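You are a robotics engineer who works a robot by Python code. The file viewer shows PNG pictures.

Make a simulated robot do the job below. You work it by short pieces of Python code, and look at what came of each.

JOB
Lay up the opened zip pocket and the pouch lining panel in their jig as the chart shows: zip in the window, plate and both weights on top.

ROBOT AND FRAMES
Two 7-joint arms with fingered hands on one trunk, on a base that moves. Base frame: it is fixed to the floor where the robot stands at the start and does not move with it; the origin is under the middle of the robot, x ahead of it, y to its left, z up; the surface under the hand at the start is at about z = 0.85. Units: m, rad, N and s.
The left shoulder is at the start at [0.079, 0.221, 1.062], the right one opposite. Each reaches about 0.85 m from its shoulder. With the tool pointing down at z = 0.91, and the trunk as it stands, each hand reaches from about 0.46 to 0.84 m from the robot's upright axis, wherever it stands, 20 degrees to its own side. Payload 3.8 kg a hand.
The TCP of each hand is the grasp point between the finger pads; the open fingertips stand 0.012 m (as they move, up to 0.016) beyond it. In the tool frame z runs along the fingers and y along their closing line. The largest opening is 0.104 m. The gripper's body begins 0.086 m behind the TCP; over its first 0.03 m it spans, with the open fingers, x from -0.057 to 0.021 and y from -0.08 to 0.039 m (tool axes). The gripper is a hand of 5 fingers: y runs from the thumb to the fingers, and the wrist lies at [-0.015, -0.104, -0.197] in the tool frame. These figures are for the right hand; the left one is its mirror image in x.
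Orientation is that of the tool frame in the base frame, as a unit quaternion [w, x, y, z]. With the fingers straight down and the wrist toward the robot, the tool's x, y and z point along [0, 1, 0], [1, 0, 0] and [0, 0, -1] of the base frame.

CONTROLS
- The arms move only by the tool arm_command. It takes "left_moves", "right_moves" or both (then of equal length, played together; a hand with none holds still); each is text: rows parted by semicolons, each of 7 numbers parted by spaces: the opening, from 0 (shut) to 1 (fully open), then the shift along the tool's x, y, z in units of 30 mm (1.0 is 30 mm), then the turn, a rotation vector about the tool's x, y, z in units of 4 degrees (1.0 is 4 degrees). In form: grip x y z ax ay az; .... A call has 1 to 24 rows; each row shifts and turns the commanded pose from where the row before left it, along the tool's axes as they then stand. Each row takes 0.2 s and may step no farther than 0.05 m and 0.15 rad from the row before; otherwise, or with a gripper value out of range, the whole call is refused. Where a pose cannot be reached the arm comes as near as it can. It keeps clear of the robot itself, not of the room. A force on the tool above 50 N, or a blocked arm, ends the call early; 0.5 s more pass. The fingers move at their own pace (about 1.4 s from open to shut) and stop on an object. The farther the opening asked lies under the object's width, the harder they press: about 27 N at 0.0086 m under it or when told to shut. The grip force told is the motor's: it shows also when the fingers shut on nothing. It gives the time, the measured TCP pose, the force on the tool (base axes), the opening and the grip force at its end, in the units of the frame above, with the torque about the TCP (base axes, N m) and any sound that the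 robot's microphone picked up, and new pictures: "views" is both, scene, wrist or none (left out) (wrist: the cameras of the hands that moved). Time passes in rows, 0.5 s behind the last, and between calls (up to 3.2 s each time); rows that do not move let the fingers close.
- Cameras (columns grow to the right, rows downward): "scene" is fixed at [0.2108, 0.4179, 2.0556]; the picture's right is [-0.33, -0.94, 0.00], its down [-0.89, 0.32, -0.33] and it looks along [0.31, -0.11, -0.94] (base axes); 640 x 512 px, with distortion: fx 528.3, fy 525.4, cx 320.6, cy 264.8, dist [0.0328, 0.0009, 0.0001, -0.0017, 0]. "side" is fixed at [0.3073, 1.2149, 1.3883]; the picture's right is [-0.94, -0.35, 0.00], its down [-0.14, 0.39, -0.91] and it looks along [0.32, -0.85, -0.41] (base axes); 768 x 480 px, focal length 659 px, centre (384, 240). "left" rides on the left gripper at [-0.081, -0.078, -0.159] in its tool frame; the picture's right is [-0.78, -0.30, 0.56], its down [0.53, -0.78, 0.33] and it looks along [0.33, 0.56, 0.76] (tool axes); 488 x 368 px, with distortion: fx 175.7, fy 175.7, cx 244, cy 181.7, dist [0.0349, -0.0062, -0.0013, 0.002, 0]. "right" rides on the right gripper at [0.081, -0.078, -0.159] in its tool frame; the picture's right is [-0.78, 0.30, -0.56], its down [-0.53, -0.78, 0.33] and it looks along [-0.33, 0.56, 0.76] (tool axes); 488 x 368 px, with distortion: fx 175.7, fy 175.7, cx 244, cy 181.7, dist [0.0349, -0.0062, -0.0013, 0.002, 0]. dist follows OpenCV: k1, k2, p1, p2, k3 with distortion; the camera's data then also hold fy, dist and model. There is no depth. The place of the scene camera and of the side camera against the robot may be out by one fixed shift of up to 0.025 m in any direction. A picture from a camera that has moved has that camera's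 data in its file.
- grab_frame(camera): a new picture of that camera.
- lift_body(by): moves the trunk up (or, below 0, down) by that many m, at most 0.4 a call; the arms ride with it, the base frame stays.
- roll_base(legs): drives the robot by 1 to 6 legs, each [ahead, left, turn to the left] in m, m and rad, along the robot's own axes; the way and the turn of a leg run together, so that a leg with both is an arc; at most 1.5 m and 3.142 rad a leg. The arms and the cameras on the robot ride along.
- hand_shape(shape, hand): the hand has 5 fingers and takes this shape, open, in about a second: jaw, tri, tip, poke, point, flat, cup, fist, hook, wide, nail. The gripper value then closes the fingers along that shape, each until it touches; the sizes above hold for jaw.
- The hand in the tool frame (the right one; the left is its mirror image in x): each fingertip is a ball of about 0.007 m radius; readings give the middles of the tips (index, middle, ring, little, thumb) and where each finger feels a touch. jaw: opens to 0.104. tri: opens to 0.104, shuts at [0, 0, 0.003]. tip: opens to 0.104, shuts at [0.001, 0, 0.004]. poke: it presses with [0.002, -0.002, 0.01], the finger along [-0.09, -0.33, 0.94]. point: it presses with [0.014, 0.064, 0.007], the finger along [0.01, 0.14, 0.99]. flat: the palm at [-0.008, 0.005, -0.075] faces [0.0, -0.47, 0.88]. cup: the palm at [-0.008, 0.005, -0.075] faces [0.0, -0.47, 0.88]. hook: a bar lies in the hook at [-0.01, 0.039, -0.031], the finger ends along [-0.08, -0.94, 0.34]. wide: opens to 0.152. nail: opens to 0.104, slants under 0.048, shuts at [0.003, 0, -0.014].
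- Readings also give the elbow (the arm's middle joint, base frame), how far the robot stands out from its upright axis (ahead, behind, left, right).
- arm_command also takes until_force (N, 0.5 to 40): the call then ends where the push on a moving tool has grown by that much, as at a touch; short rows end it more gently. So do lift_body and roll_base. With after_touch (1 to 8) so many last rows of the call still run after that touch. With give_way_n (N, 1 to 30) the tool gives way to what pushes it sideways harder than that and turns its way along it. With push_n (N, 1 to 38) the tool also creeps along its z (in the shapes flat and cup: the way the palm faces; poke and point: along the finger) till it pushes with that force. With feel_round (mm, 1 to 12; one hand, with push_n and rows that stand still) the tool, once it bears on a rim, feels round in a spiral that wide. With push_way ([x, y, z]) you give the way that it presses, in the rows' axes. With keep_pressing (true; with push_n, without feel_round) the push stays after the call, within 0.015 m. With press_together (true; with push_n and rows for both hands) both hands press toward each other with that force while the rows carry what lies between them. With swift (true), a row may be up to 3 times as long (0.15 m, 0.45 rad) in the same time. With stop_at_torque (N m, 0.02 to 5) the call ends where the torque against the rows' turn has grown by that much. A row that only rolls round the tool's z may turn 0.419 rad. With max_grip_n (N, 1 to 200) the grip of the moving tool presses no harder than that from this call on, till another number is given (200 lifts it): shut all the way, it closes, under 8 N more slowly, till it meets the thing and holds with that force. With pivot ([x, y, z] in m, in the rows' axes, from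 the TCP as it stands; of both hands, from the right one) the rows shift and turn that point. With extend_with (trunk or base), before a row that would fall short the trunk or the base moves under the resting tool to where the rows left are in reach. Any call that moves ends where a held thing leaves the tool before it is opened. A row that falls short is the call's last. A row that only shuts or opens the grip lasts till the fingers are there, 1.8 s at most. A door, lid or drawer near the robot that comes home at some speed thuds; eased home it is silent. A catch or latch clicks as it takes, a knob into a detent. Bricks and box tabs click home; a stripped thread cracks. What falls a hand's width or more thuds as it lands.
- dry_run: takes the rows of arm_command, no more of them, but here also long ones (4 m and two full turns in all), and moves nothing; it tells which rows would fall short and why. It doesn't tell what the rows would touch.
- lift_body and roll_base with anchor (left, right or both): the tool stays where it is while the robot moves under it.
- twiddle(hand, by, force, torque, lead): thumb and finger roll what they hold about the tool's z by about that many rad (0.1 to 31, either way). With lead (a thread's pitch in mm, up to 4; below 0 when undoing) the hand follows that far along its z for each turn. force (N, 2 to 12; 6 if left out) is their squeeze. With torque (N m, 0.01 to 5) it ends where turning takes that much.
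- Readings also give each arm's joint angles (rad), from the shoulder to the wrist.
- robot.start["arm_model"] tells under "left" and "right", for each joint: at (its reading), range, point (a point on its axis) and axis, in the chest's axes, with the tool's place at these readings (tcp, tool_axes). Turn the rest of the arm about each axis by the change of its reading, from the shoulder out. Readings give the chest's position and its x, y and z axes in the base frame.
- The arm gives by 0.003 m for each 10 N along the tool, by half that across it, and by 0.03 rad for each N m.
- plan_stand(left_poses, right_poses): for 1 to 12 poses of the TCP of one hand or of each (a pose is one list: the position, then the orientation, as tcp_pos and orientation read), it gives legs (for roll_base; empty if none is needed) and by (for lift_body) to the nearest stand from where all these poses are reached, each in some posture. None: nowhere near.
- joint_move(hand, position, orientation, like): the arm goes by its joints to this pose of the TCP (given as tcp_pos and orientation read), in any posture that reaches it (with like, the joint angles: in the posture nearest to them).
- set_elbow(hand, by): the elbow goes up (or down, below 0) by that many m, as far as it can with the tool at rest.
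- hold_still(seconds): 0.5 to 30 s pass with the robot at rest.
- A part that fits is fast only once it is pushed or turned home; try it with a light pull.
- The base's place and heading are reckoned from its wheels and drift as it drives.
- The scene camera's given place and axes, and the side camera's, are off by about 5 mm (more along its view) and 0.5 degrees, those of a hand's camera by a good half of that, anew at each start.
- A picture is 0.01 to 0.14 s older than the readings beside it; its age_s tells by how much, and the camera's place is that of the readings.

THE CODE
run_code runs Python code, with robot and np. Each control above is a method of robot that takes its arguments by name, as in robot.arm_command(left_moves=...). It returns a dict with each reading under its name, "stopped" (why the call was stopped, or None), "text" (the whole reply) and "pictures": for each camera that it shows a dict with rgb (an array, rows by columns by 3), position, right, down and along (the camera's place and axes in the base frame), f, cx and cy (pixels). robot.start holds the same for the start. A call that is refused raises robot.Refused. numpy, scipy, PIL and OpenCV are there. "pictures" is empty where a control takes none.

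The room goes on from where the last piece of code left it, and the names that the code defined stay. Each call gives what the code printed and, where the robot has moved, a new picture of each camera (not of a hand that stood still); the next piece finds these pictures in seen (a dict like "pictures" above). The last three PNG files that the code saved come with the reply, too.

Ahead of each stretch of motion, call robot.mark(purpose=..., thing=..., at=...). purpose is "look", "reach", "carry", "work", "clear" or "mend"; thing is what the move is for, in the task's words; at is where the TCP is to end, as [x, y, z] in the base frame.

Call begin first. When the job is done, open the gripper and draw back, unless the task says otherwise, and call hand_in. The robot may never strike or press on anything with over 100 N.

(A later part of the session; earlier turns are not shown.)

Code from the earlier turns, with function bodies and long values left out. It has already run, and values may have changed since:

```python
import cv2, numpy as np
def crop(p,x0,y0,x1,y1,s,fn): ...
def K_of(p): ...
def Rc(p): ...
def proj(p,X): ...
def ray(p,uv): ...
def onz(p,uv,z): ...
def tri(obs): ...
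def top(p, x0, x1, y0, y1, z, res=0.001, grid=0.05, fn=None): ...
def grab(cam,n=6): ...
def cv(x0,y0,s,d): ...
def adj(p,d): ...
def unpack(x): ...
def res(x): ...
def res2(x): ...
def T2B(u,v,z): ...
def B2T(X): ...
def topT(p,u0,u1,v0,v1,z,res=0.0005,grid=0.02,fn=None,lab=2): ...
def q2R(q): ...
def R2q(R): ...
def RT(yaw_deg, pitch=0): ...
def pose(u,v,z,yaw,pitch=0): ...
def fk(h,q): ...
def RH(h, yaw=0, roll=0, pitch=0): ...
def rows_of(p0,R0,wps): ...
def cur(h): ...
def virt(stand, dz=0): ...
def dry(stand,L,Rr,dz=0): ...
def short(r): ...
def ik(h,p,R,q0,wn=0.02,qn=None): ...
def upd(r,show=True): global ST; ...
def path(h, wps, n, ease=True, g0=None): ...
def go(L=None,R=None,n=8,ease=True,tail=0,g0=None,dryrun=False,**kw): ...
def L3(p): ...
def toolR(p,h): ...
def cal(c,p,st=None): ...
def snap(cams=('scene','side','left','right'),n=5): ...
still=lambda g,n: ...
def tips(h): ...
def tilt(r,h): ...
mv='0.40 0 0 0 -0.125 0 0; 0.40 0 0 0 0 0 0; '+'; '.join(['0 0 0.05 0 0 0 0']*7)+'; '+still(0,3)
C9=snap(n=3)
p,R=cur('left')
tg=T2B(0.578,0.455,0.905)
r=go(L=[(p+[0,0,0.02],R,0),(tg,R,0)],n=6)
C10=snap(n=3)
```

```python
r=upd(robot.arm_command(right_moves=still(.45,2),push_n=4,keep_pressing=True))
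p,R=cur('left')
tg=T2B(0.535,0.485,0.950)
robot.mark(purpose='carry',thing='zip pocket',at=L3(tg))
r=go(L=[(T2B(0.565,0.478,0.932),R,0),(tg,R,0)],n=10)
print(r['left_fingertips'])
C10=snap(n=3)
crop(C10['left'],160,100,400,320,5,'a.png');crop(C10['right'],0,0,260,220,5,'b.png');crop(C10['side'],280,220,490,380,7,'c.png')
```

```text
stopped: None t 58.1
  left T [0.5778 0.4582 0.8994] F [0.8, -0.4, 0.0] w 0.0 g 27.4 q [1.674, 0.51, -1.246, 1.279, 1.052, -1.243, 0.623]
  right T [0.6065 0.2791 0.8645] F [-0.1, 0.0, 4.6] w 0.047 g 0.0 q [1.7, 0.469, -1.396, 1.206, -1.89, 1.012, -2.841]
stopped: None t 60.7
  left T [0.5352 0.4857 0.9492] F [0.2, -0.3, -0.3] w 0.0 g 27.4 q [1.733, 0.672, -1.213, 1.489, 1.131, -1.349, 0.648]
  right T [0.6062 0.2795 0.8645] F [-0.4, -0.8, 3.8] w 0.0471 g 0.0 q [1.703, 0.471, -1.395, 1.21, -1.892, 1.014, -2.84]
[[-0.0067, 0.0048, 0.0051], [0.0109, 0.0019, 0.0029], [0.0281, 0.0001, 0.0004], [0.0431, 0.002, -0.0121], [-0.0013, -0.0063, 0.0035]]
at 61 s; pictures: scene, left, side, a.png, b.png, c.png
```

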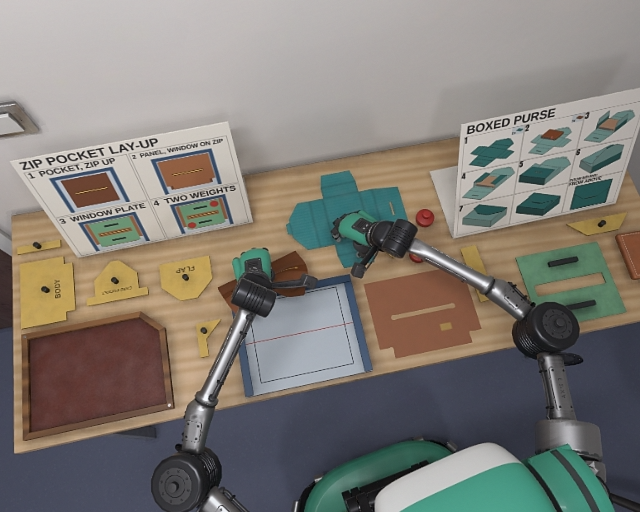

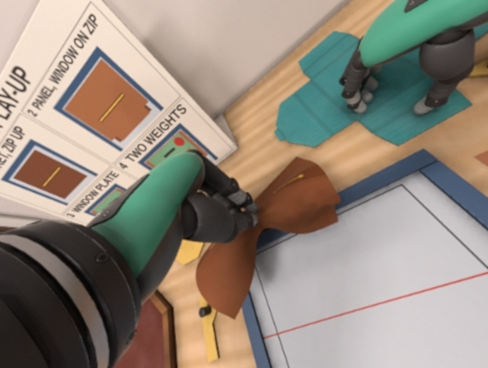

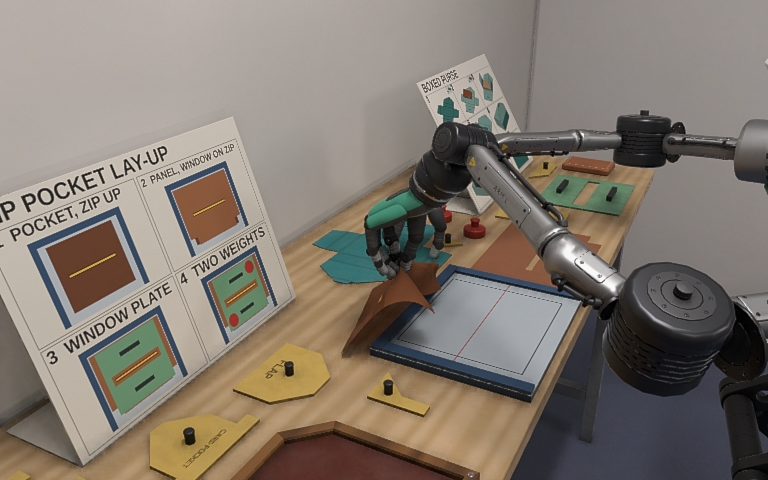

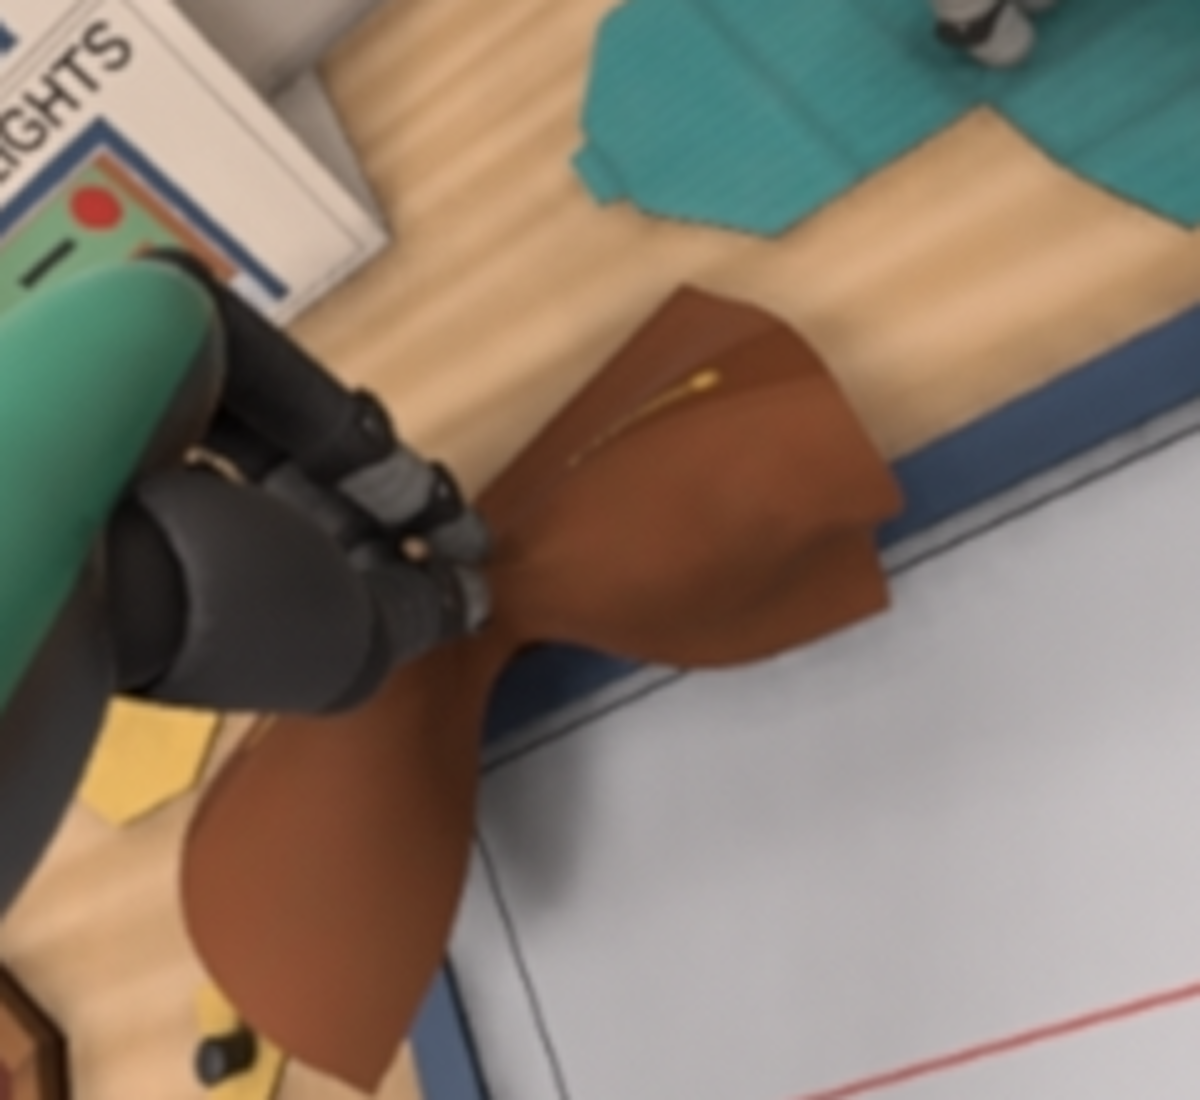

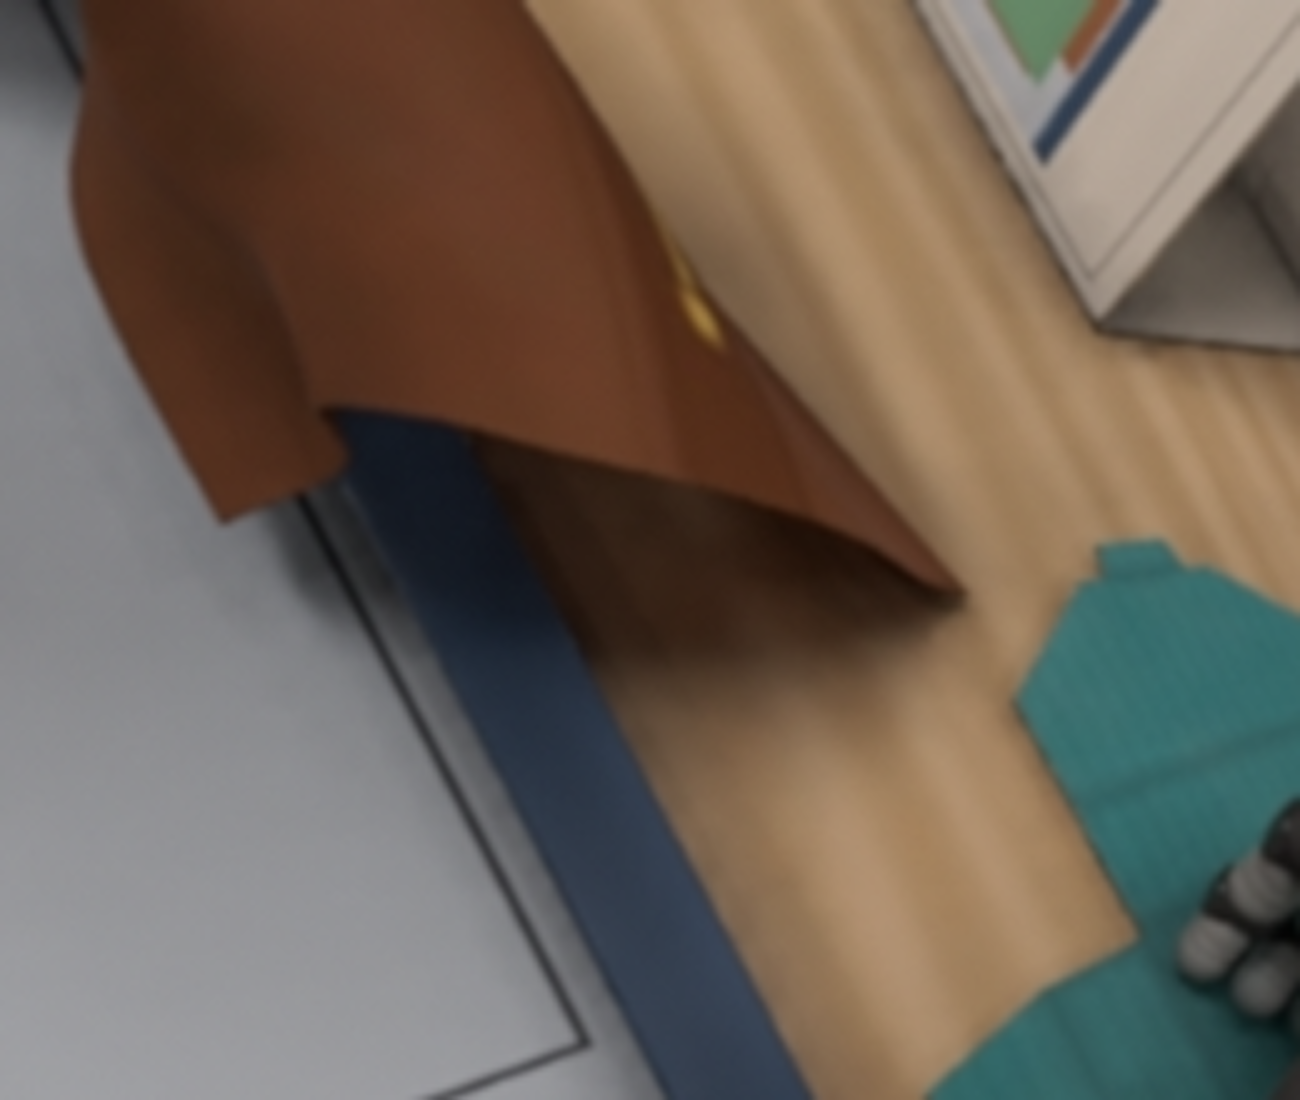

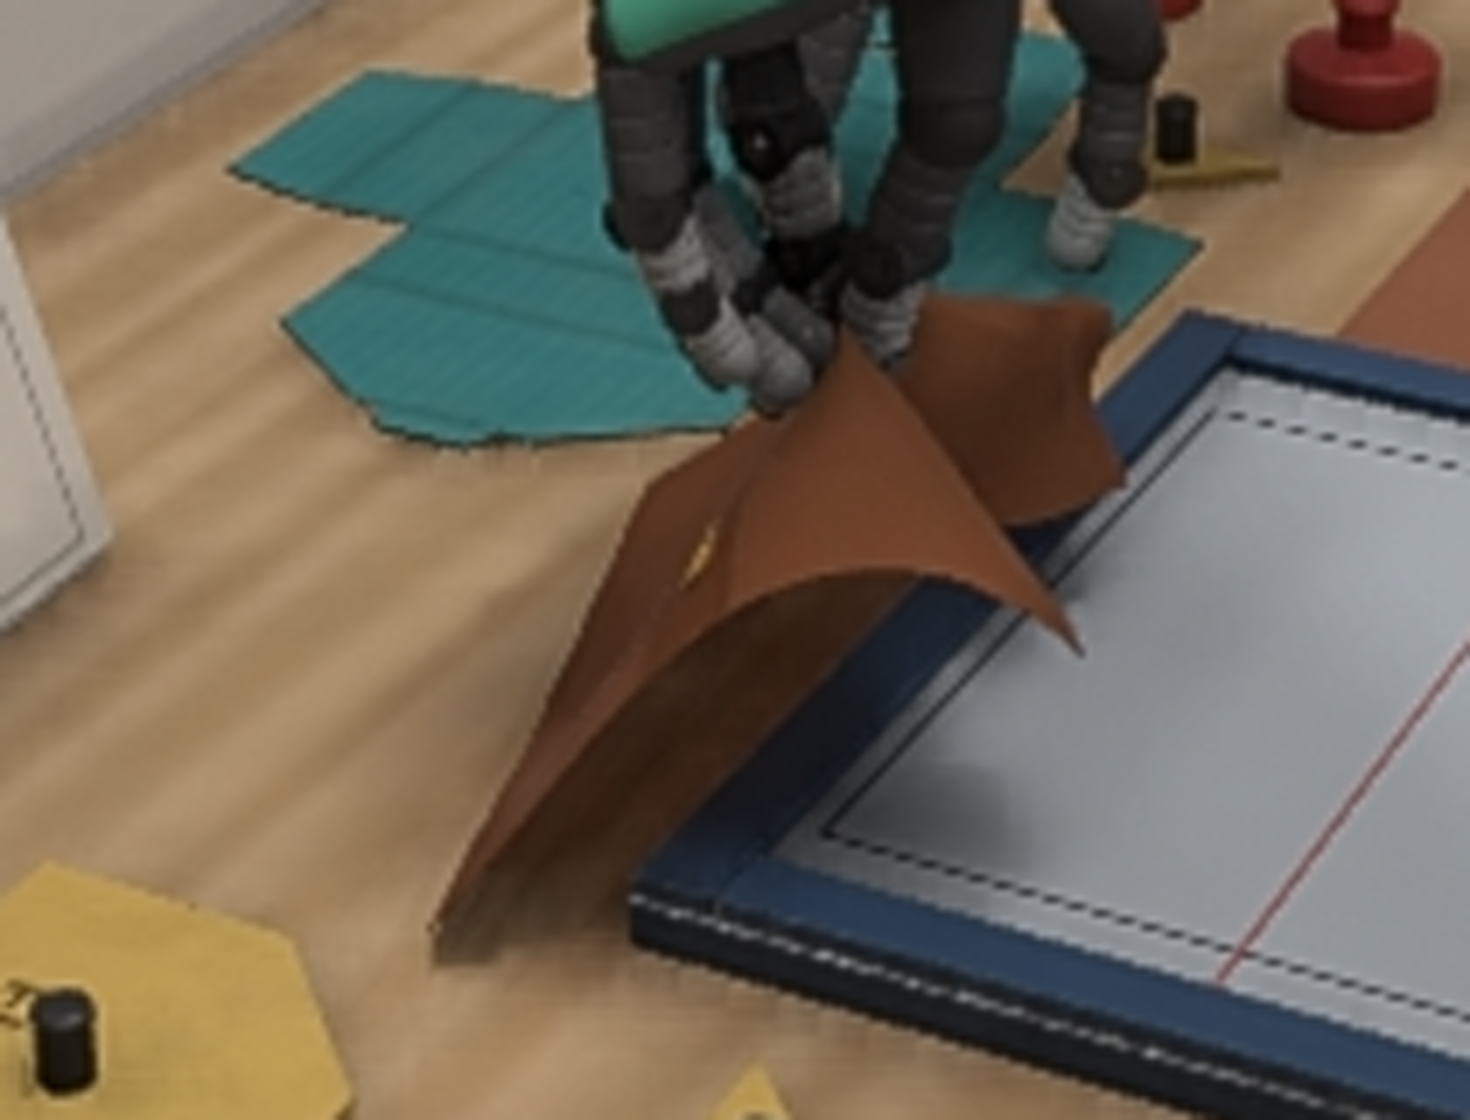

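```python
def px(x0,y0,s,u,v): return np.array([x0+(u+.5)/s-.5,y0+(v+.5)/s-.5])
L_=lambda u,v:(C10['left'],px(160,100,5,u,v));R_=lambda u,v:(C10['right'],px(0,0,5,u,v));D_=lambda u,v:(C10['side'],px(280,220,7,u,v))
for n,o in dict(FR=[L_(685,284),R_(963,596),D_(648,485)],NR=[L_(890,607),R_(223,523),D_(1126,483)],NL=[L_(374,1094),D_(1084,658)],FL=[D_(432,932),(C10['scene'],np.array([218.,288]))],zipR=[L_(712,377),R_(708,328)],zipL=[L_(255,735),D_(697,565)]).items():
    X,e=tri(o);print(n,np.round(B2T(X),4),e)
crop(C10['scene'],205,235,335,320,10,'a.png')
```

```text
FR [0.6225 0.4108 0.8493] [array([0.1, 0.3]), array([ 0.9, -0.4]), array([0.4, 0.4])]
NR [0.5005 0.4119 0.8811] [array([ 0.9, -0.2]), array([ 0.7, -1.6]), array([0.2, 0.4])]
NL [0.451  0.551  0.9238] [array([0.1, 0.2]), array([-0.2, -0. ])]
FL [0.5657 0.602  0.8561] [array([0.5, 0.2]), array([-0.2, -0.3])]
zipR [0.5576 0.4171 0.9126] [array([0.1, 0.1]), array([ 0.2, -0. ])]
zipL [0.5297 0.5594 0.9275] [array([0.1, 0.1]), array([-0.1, -0. ])]
at 61 s; pictures: a.png
```

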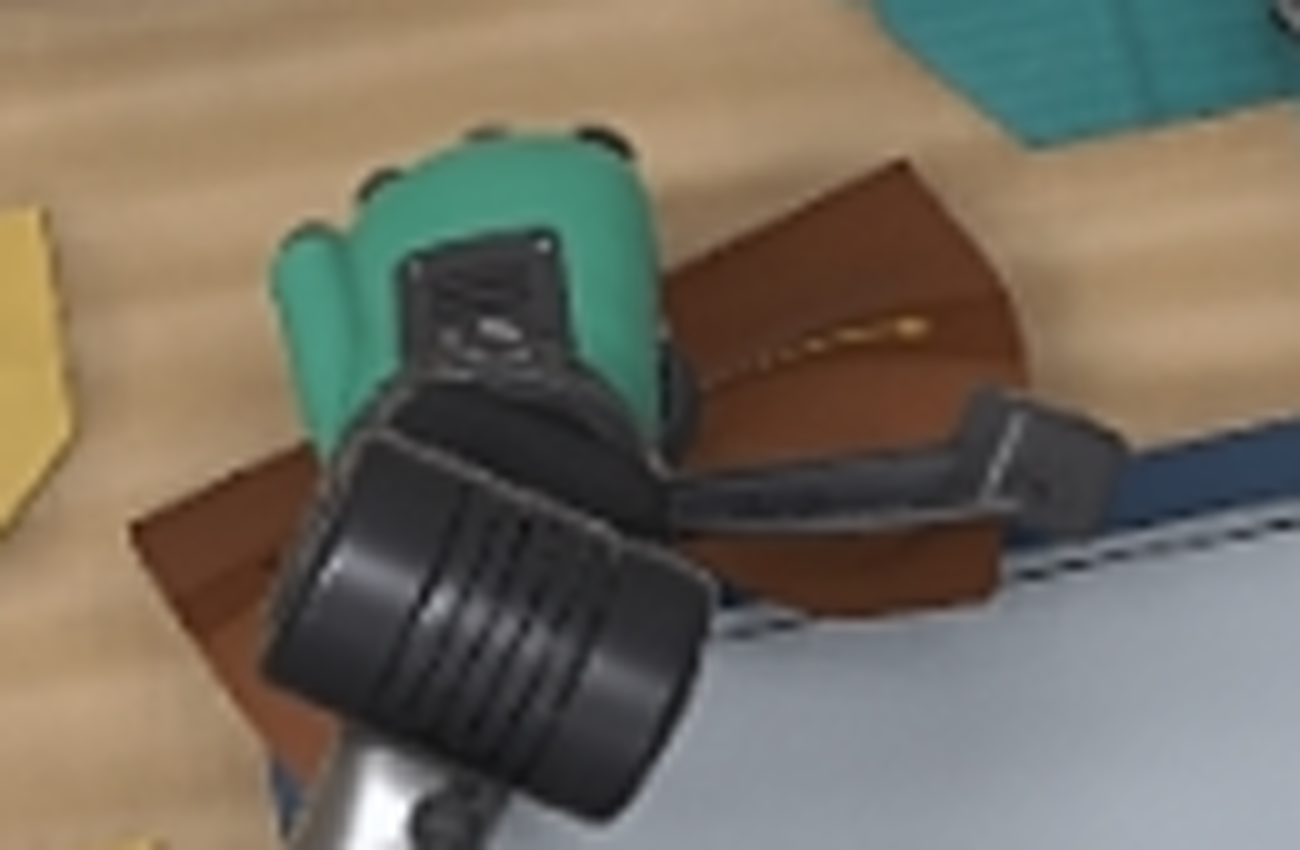

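```python
RLp=RH('left',12,2,-1)
p,R=cur('left');pr0,Rr0=cur('right')
tg=T2B(0.413,0.433,0.935)
robot.mark(purpose='carry',thing='zip pocket',at=L3(tg))
wl=[(T2B(0.505,0.465,0.978),RH('left',6,2,-1),0),(T2B(0.445,0.436,0.976),RLp,0),(tg,RLp,0)]
wr=[(pr0+[0,0,0.03],Rr0,.45),(T2B(0.56,0.25,0.925),RH('right',30,2,0),.45),(T2B(0.50,0.23,0.935),RH('right',25,2,0),.45)]
print(go(L=wl,R=wr,n=14,dryrun=True))
r=go(L=wl,R=wr,n=14)
C10=snap(n=3)
crop(C10['left'],130,80,400,340,4.5,'a.png');crop(C10['right'],0,0,260,220,5,'b.png');crop(C10['side'],360,230,600,400,6,'c.png')
```

```text
['every row is in reach']
stopped: None t 64.8
  left T [0.4134 0.4324 0.934 ] F [1.1, 1.2, -0.7] w 0.0 g 27.0 q [1.639, 0.895, -1.162, 2.028, 1.185, -1.379, 0.759]
  right T [0.4994 0.2293 0.9322] F [0.7, -0.6, 1.0] w 0.0468 g 0.0 q [1.785, 0.806, -1.353, 1.813, -1.944, 1.258, -2.396]
at 65 s; pictures: scene, right, left, side, a.png, b.png, c.png
```

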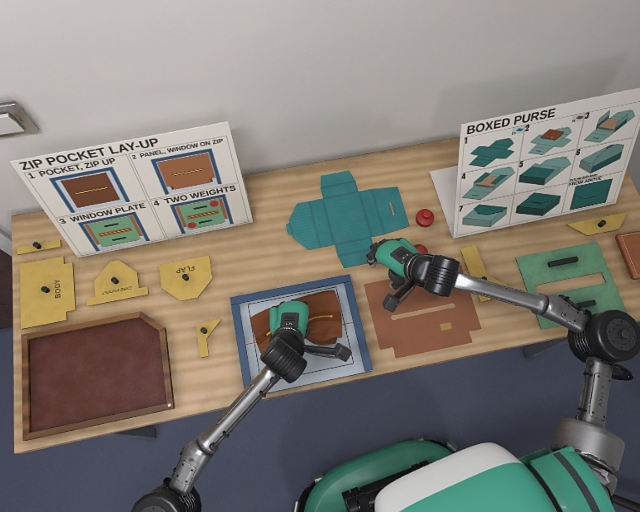

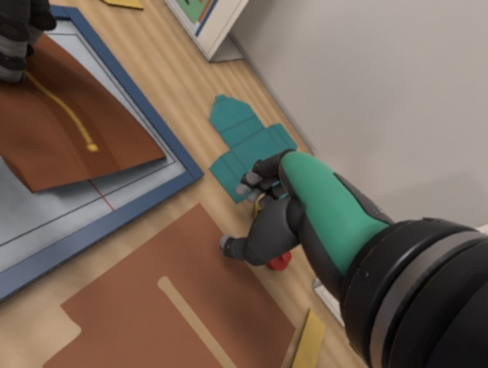

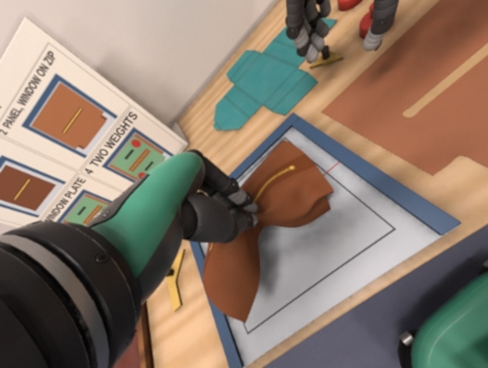

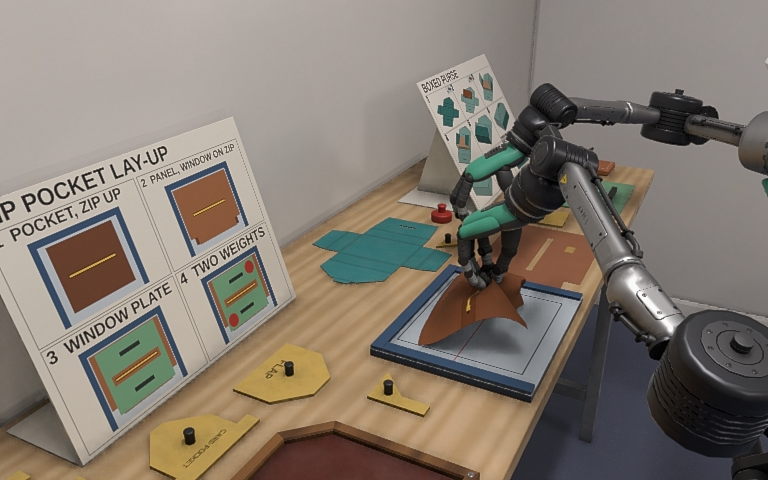

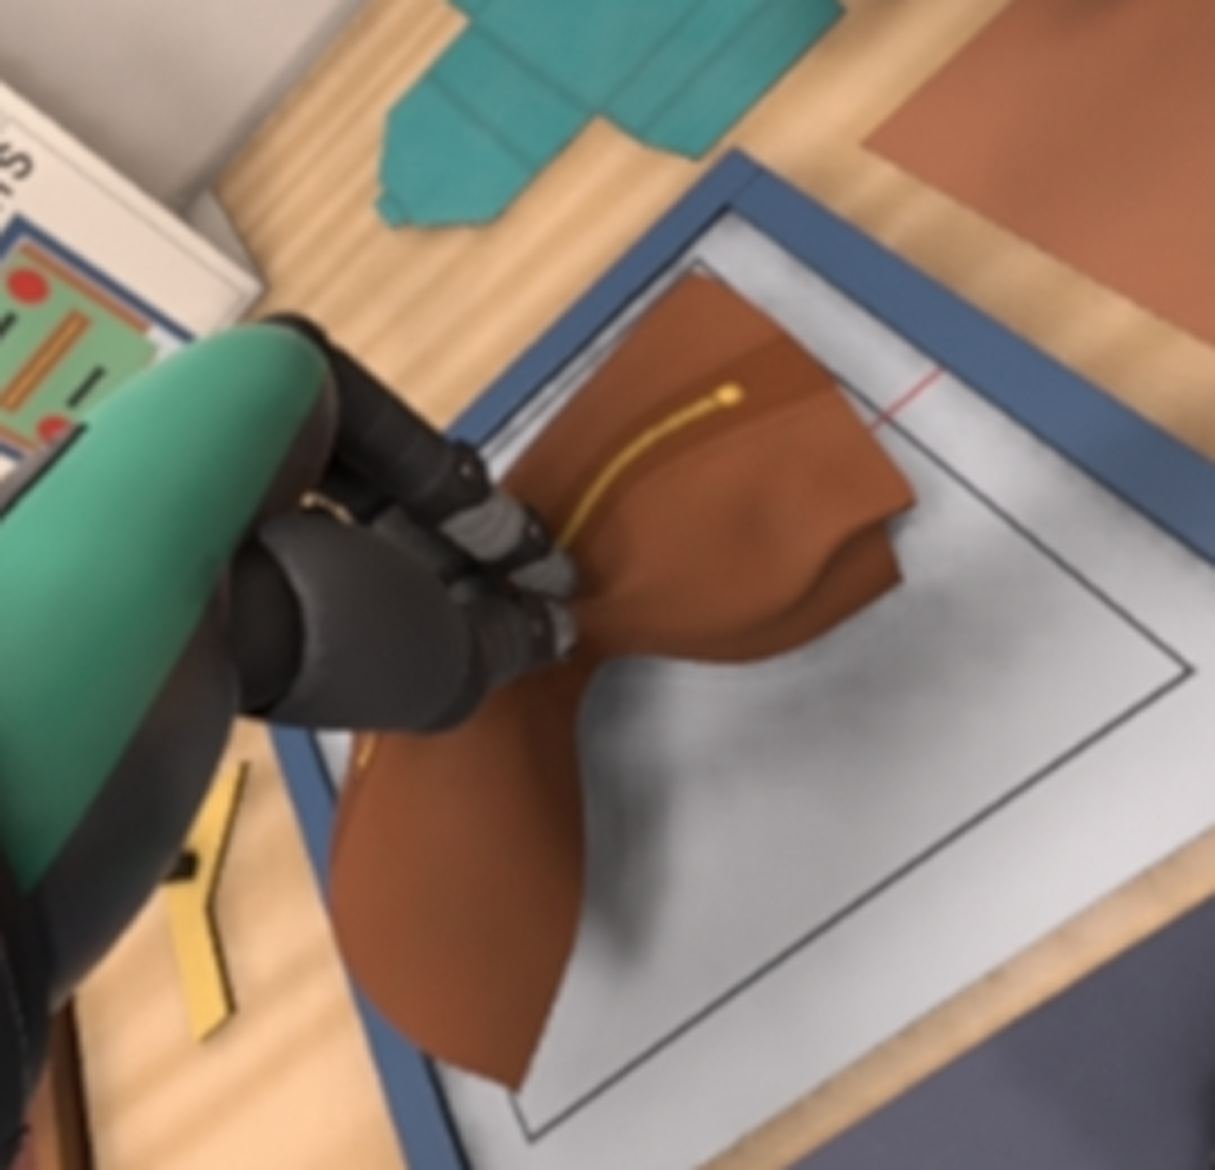

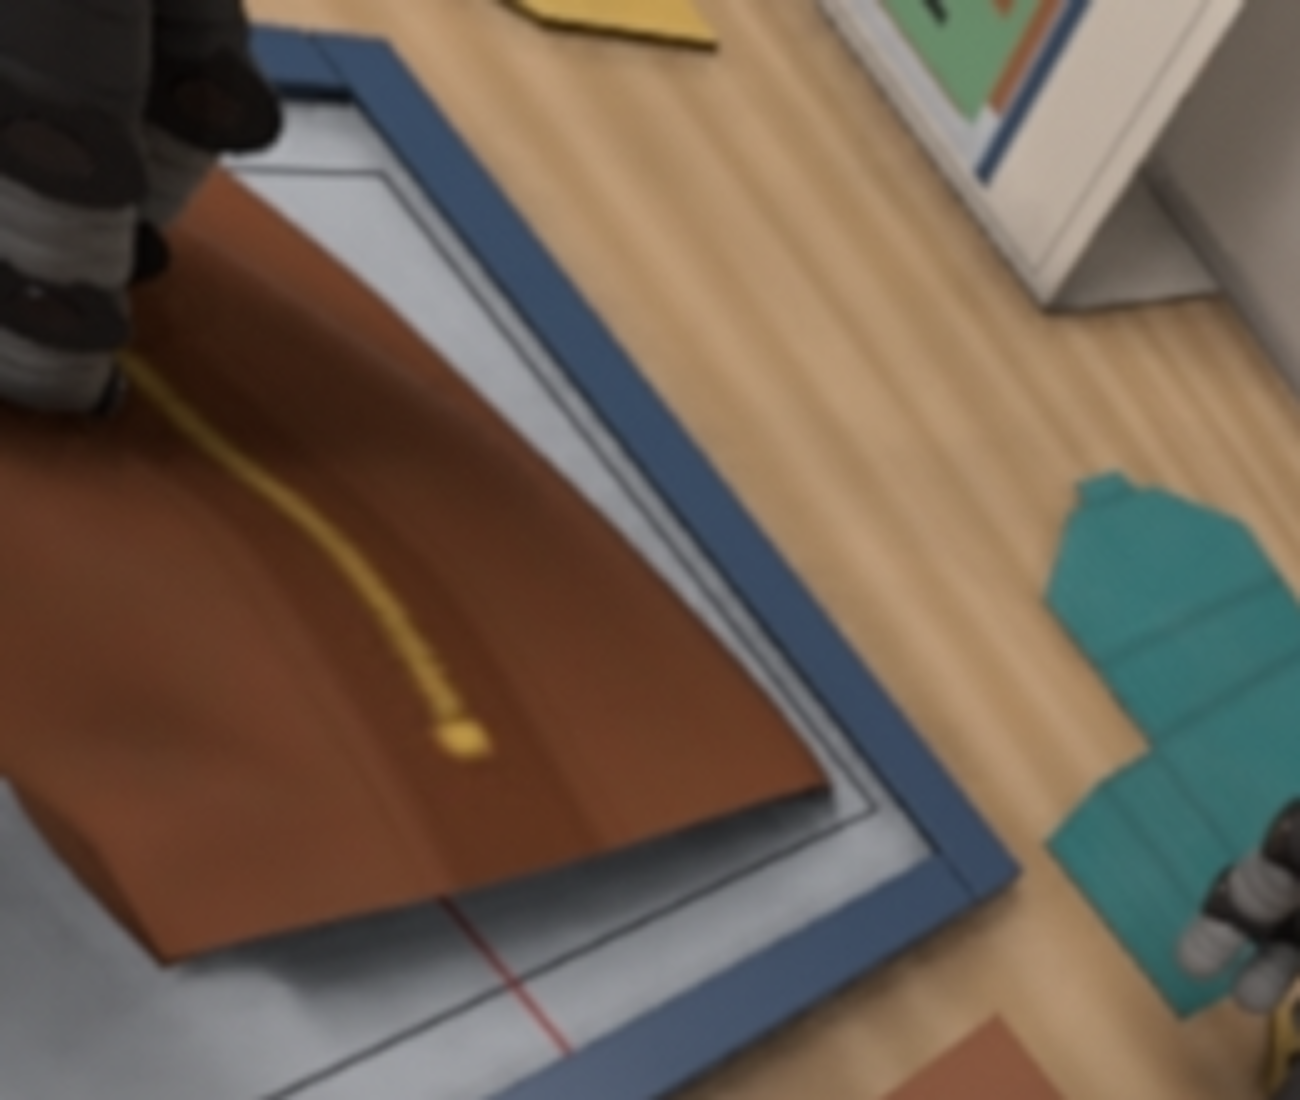

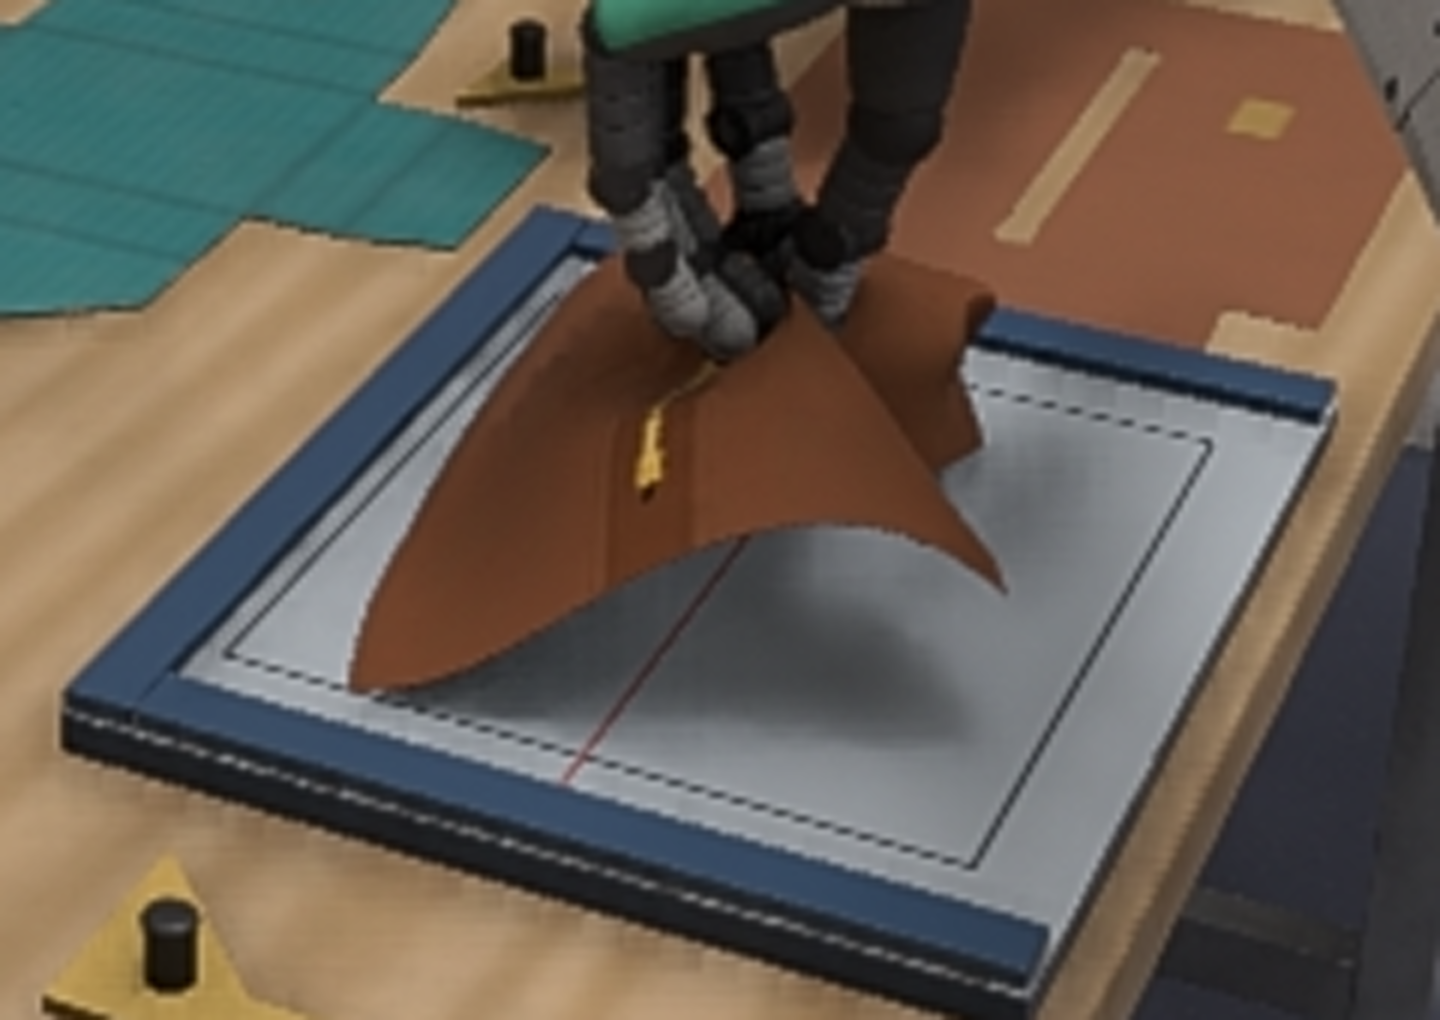

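```python
L_=lambda u,v:(C10['left'],px(130,80,4.5,u,v));R_=lambda u,v:(C10['right'],px(0,0,5,u,v));D_=lambda u,v:(C10['side'],px(360,230,6,u,v))
for n,o in dict(FR=[L_(697,272),R_(829,790)],NR=[L_(903,579),D_(985,443)],crease=[L_(917,502),R_(165,965),D_(997,303)],valley=[L_(887,527),D_(960,367)],NL=[L_(519,1094),D_(1007,596)],FL=[D_(350,693),R_(220,166)],zipR=[L_(730,395),R_(463,738)],zipL=[L_(362,760),D_(650,480)]).items():
    X,e=tri(o);print(n,np.round(B2T(X),4),e)
```

```text
FR [0.4982 0.3407 0.8732] [array([-0.6, -0.2]), array([-0.3,  0.6])]
NR [0.3811 0.3638 0.8628] [array([0.2, 0.2]), array([-0.2, -0.1])]
crease [0.3848 0.3503 0.896 ] [array([ 0.4, -0.2]), array([-0.3, -0.4]), array([-0.1,  0.1])]
valley [0.3901 0.3583 0.8797] [array([-0.4, -0.3]), array([0.3, 0.2])]
NL [0.3364 0.5052 0.9077] [array([-0.1, -0.1]), array([0.1, 0.1])]
FL [0.4784 0.5418 0.8607] [array([-0.2, -0.1]), array([-0.4,  0.1])]
zipR [0.4333 0.364  0.9085] [array([-0.6, -0.1]), array([-0.4,  0.6])]
zipL [0.4204 0.5064 0.9151] [array([0.1, 0.1]), array([-0.1, -0.1])]
at 65 s; pictures: none, as the robot has not moved
```

```python
RLp=RH('left',16.5,2,-1)
tg=T2B(0.403,0.436,0.882)
robot.mark(purpose='carry',thing='zip pocket',at=L3(tg))
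wl=[(T2B(0.392,0.434,0.945),RH('left',14,2,-1),0),(T2B(0.366,0.435,0.936),RLp,0),(T2B(0.378,0.436,0.922),RLp,0),(T2B(0.399,0.436,0.899),RLp,0),(tg,RLp,0)]
r=go(L=wl,n=16)
C10=snap(n=3)
crop(C10['left'],130,80,460,368,4,'a.png');crop(C10['right'],0,0,260,260,5,'b.png');crop(C10['side'],360,230,600,400,6,'c.png')
```

```text
stopped: None t 68.6
  left T [0.4025 0.4353 0.8825] F [0.2, -0.4, 1.0] w 0.0 g 27.2 q [1.531, 0.965, -1.206, 2.086, 1.126, -1.241, 0.698]
  right T [0.4994 0.2293 0.9321] F [-0.2, -0.2, 0.2] w 0.0468 g 0.1 q [1.784, 0.806, -1.354, 1.813, -1.944, 1.257, -2.396]
at 69 s; pictures: scene, left, side, a.png, b.png, c.png
```

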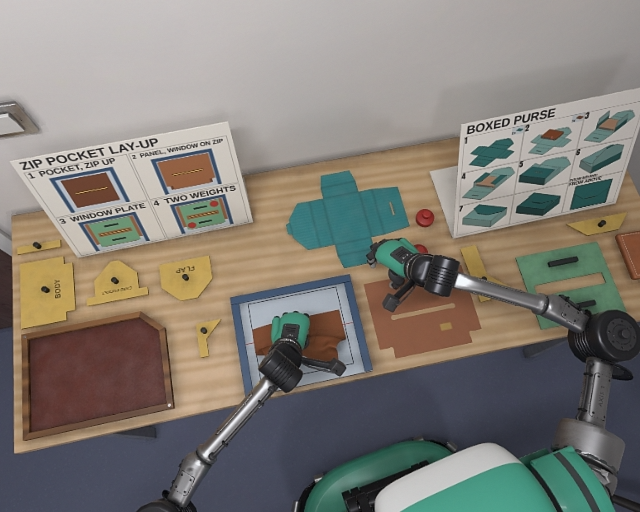

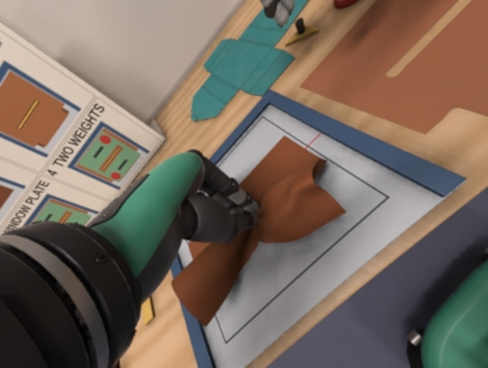

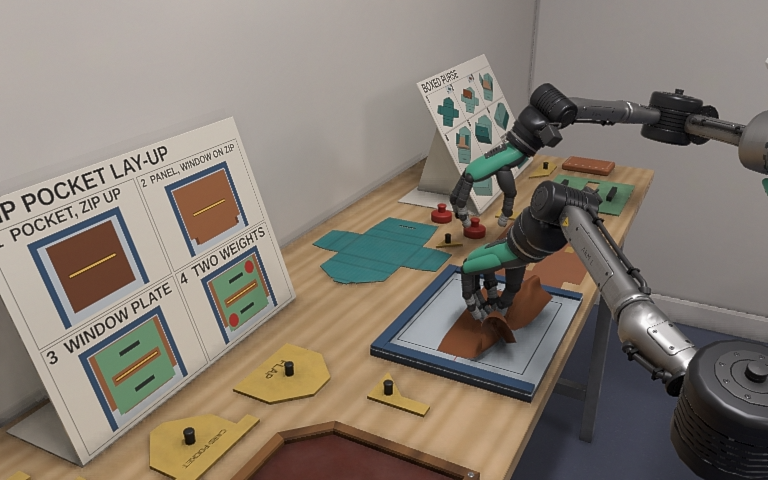

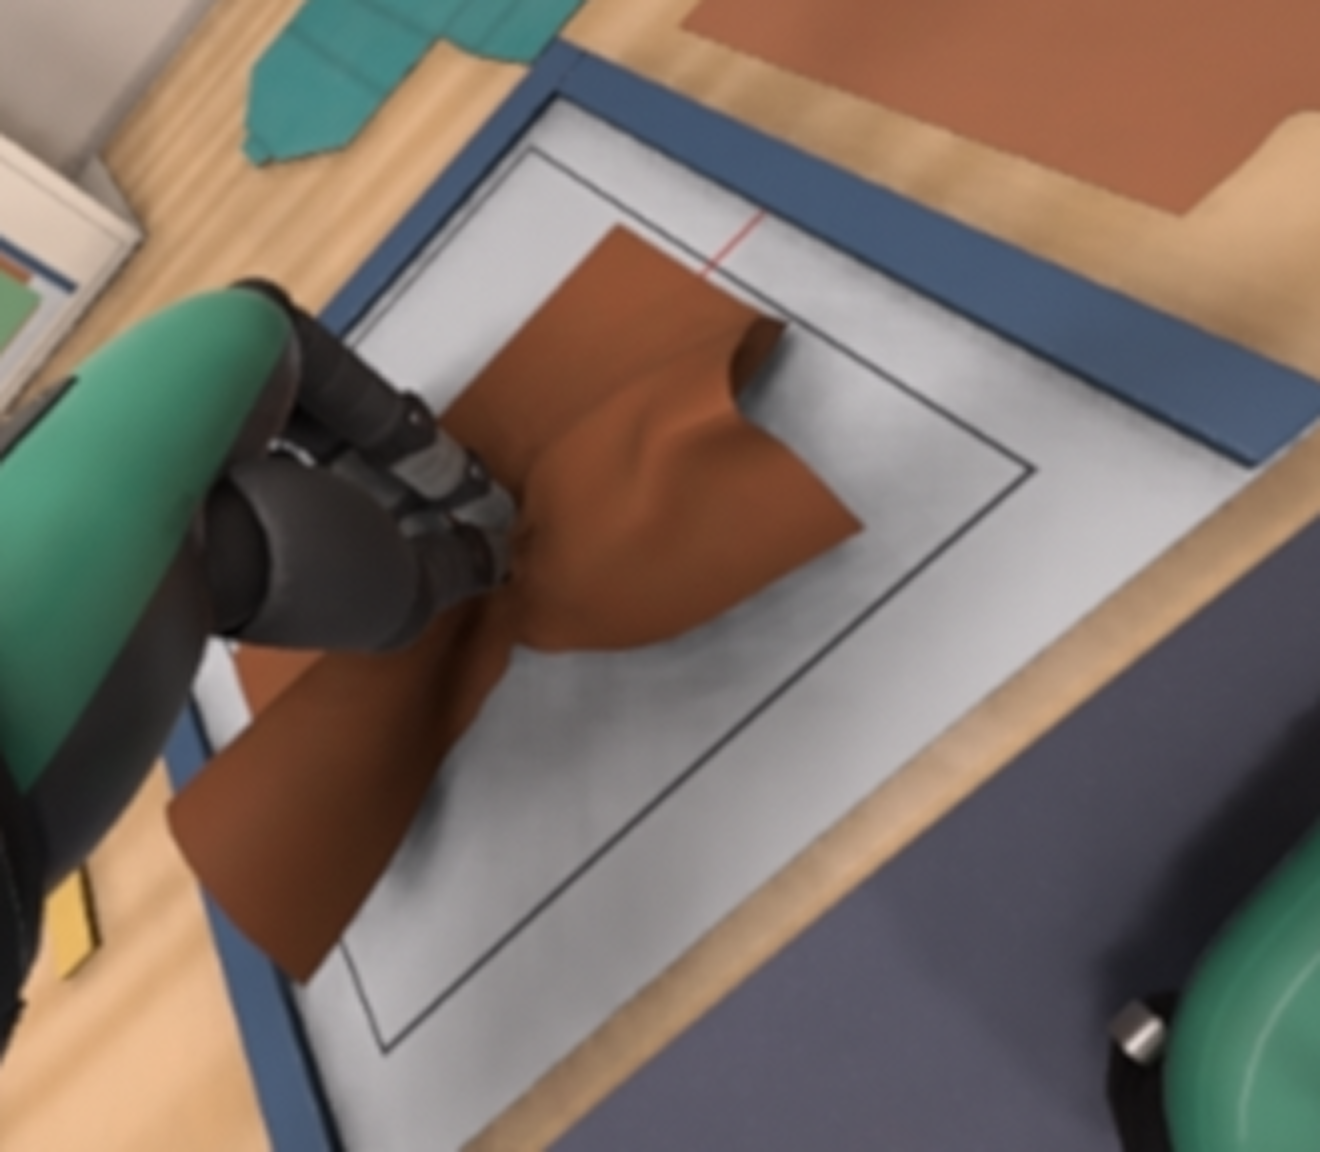

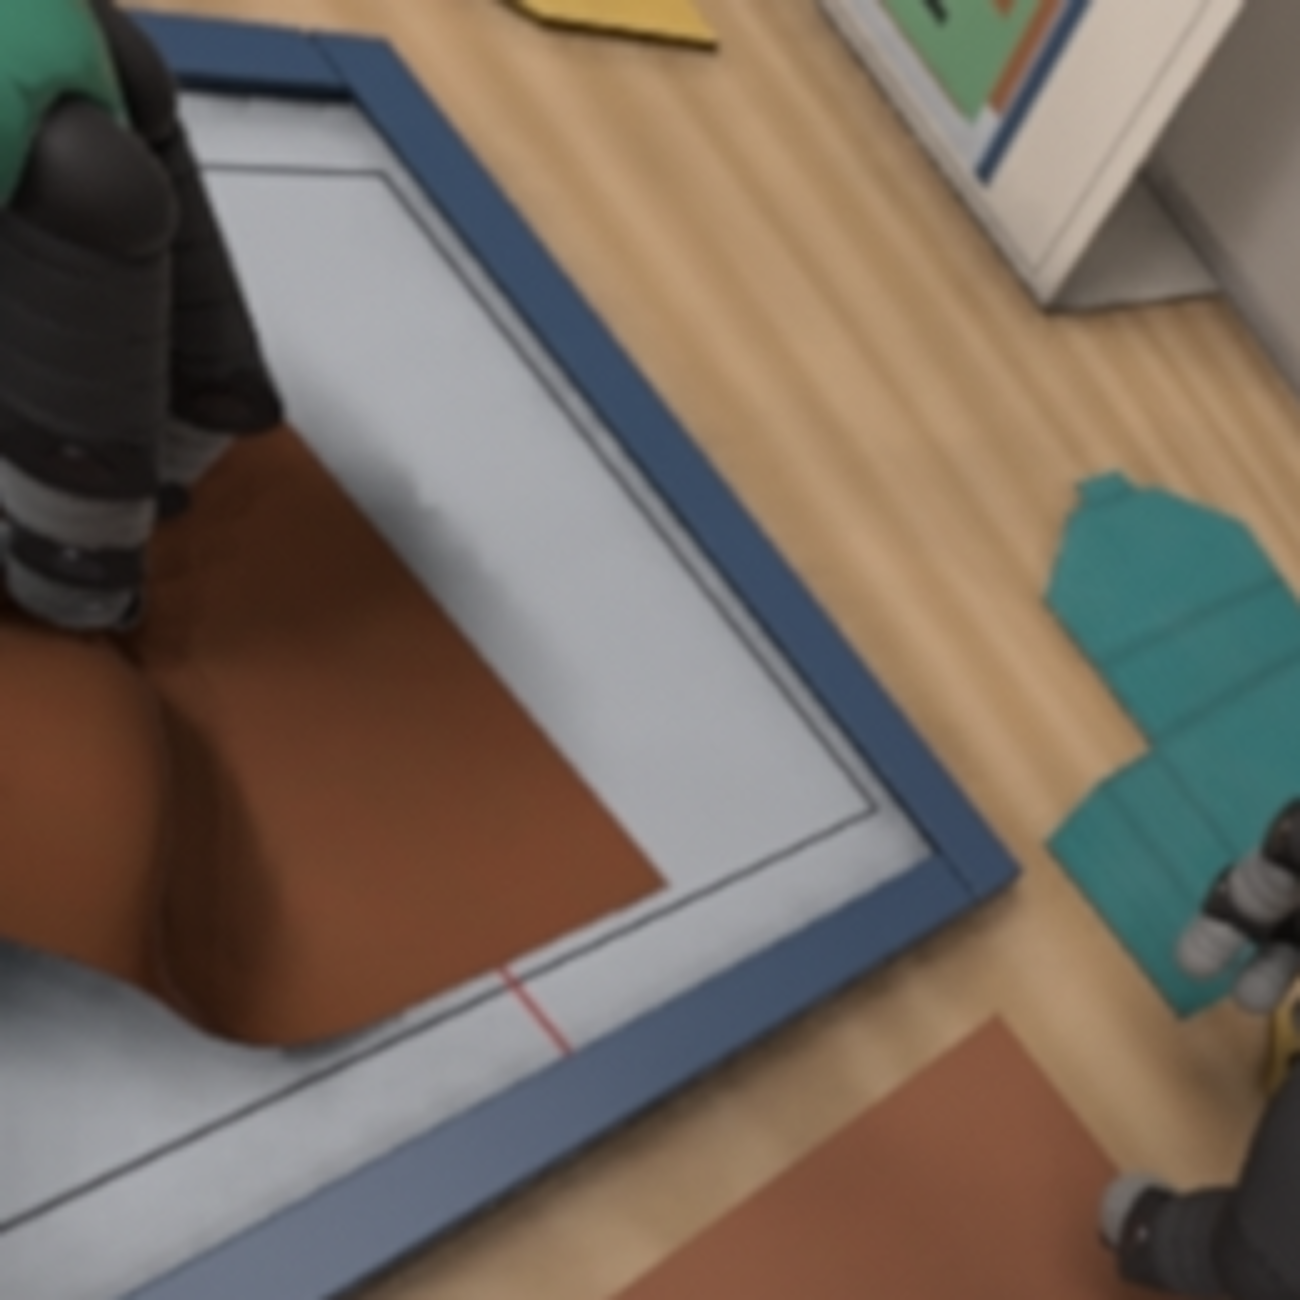

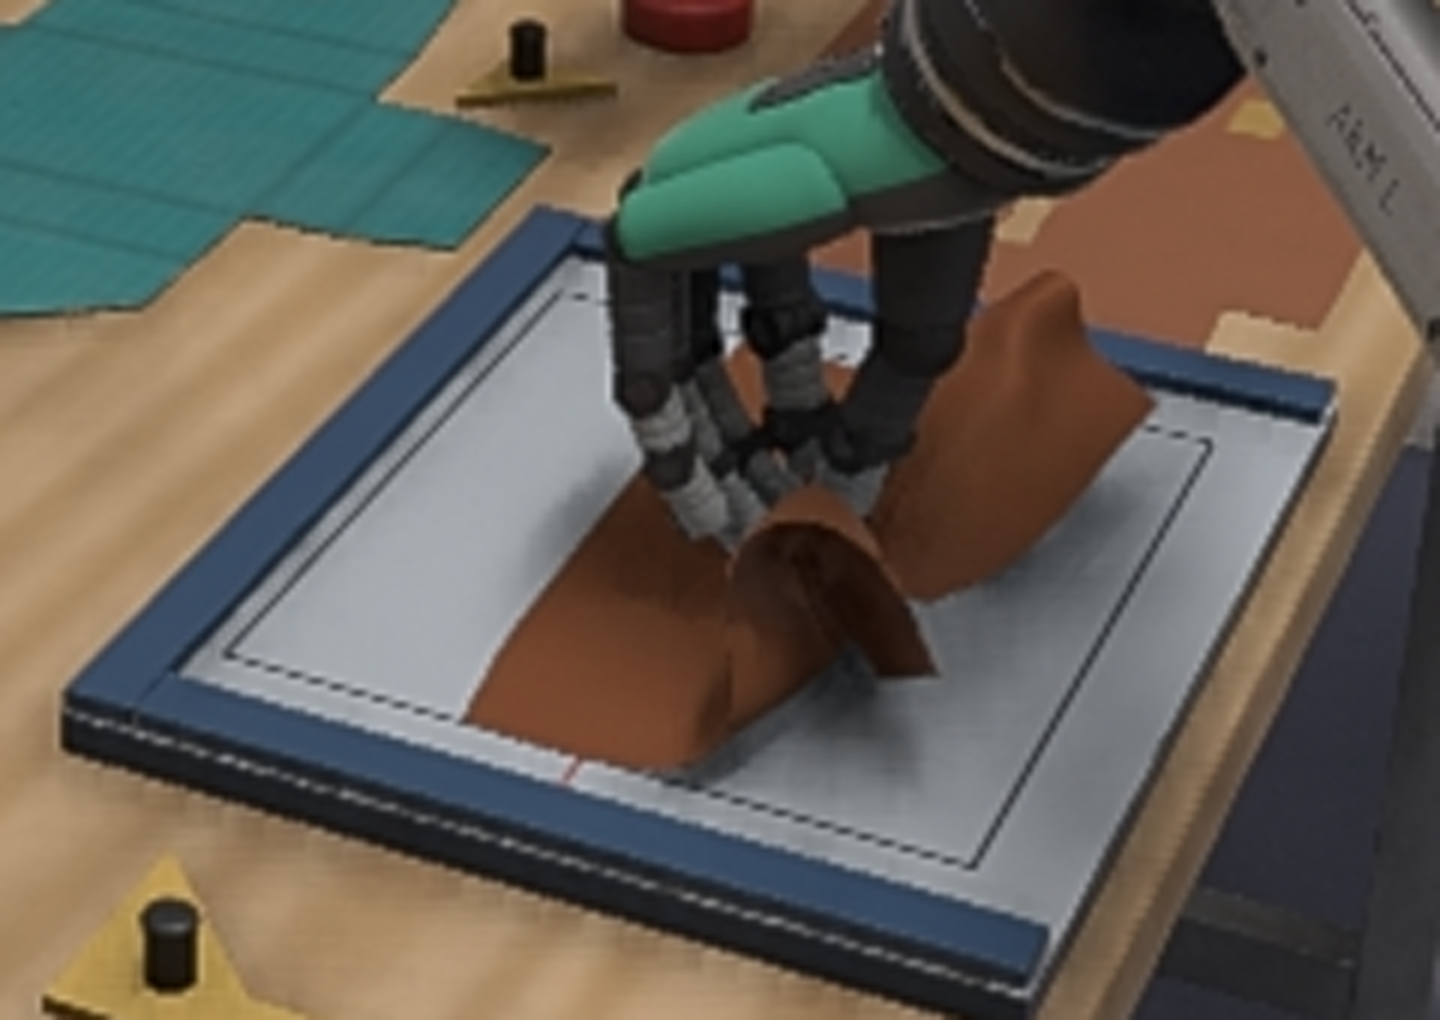

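```python
tg=T2B(0.447,0.436,0.985)
robot.mark(purpose='mend',thing='zip pocket',at=L3(tg))
wl=[(T2B(0.400,0.436,0.925),RLp,0),(T2B(0.415,0.436,0.975),RLp,0),(tg,RLp,0)]
r=go(L=wl,n=10)
C10=snap(n=3)
crop(C10['left'],130,80,400,340,4.5,'a.png');crop(C10['right'],0,0,260,260,5,'b.png');crop(C10['side'],360,210,600,400,6,'c.png')
```

```text
stopped: None t 71.0
  left T [0.4475 0.4352 0.9865] F [0.3, 0.6, 0.2] w 0.0 g 26.8 q [1.721, 0.791, -1.115, 1.813, 1.299, -1.417, 0.555]
  right T [0.4996 0.2293 0.932 ] F [0.7, -1.0, -0.3] w 0.0468 g 0.1 q [1.782, 0.806, -1.356, 1.812, -1.948, 1.255, -2.396]
at 72 s; pictures: scene, left, side, a.png, b.png, c.png
```

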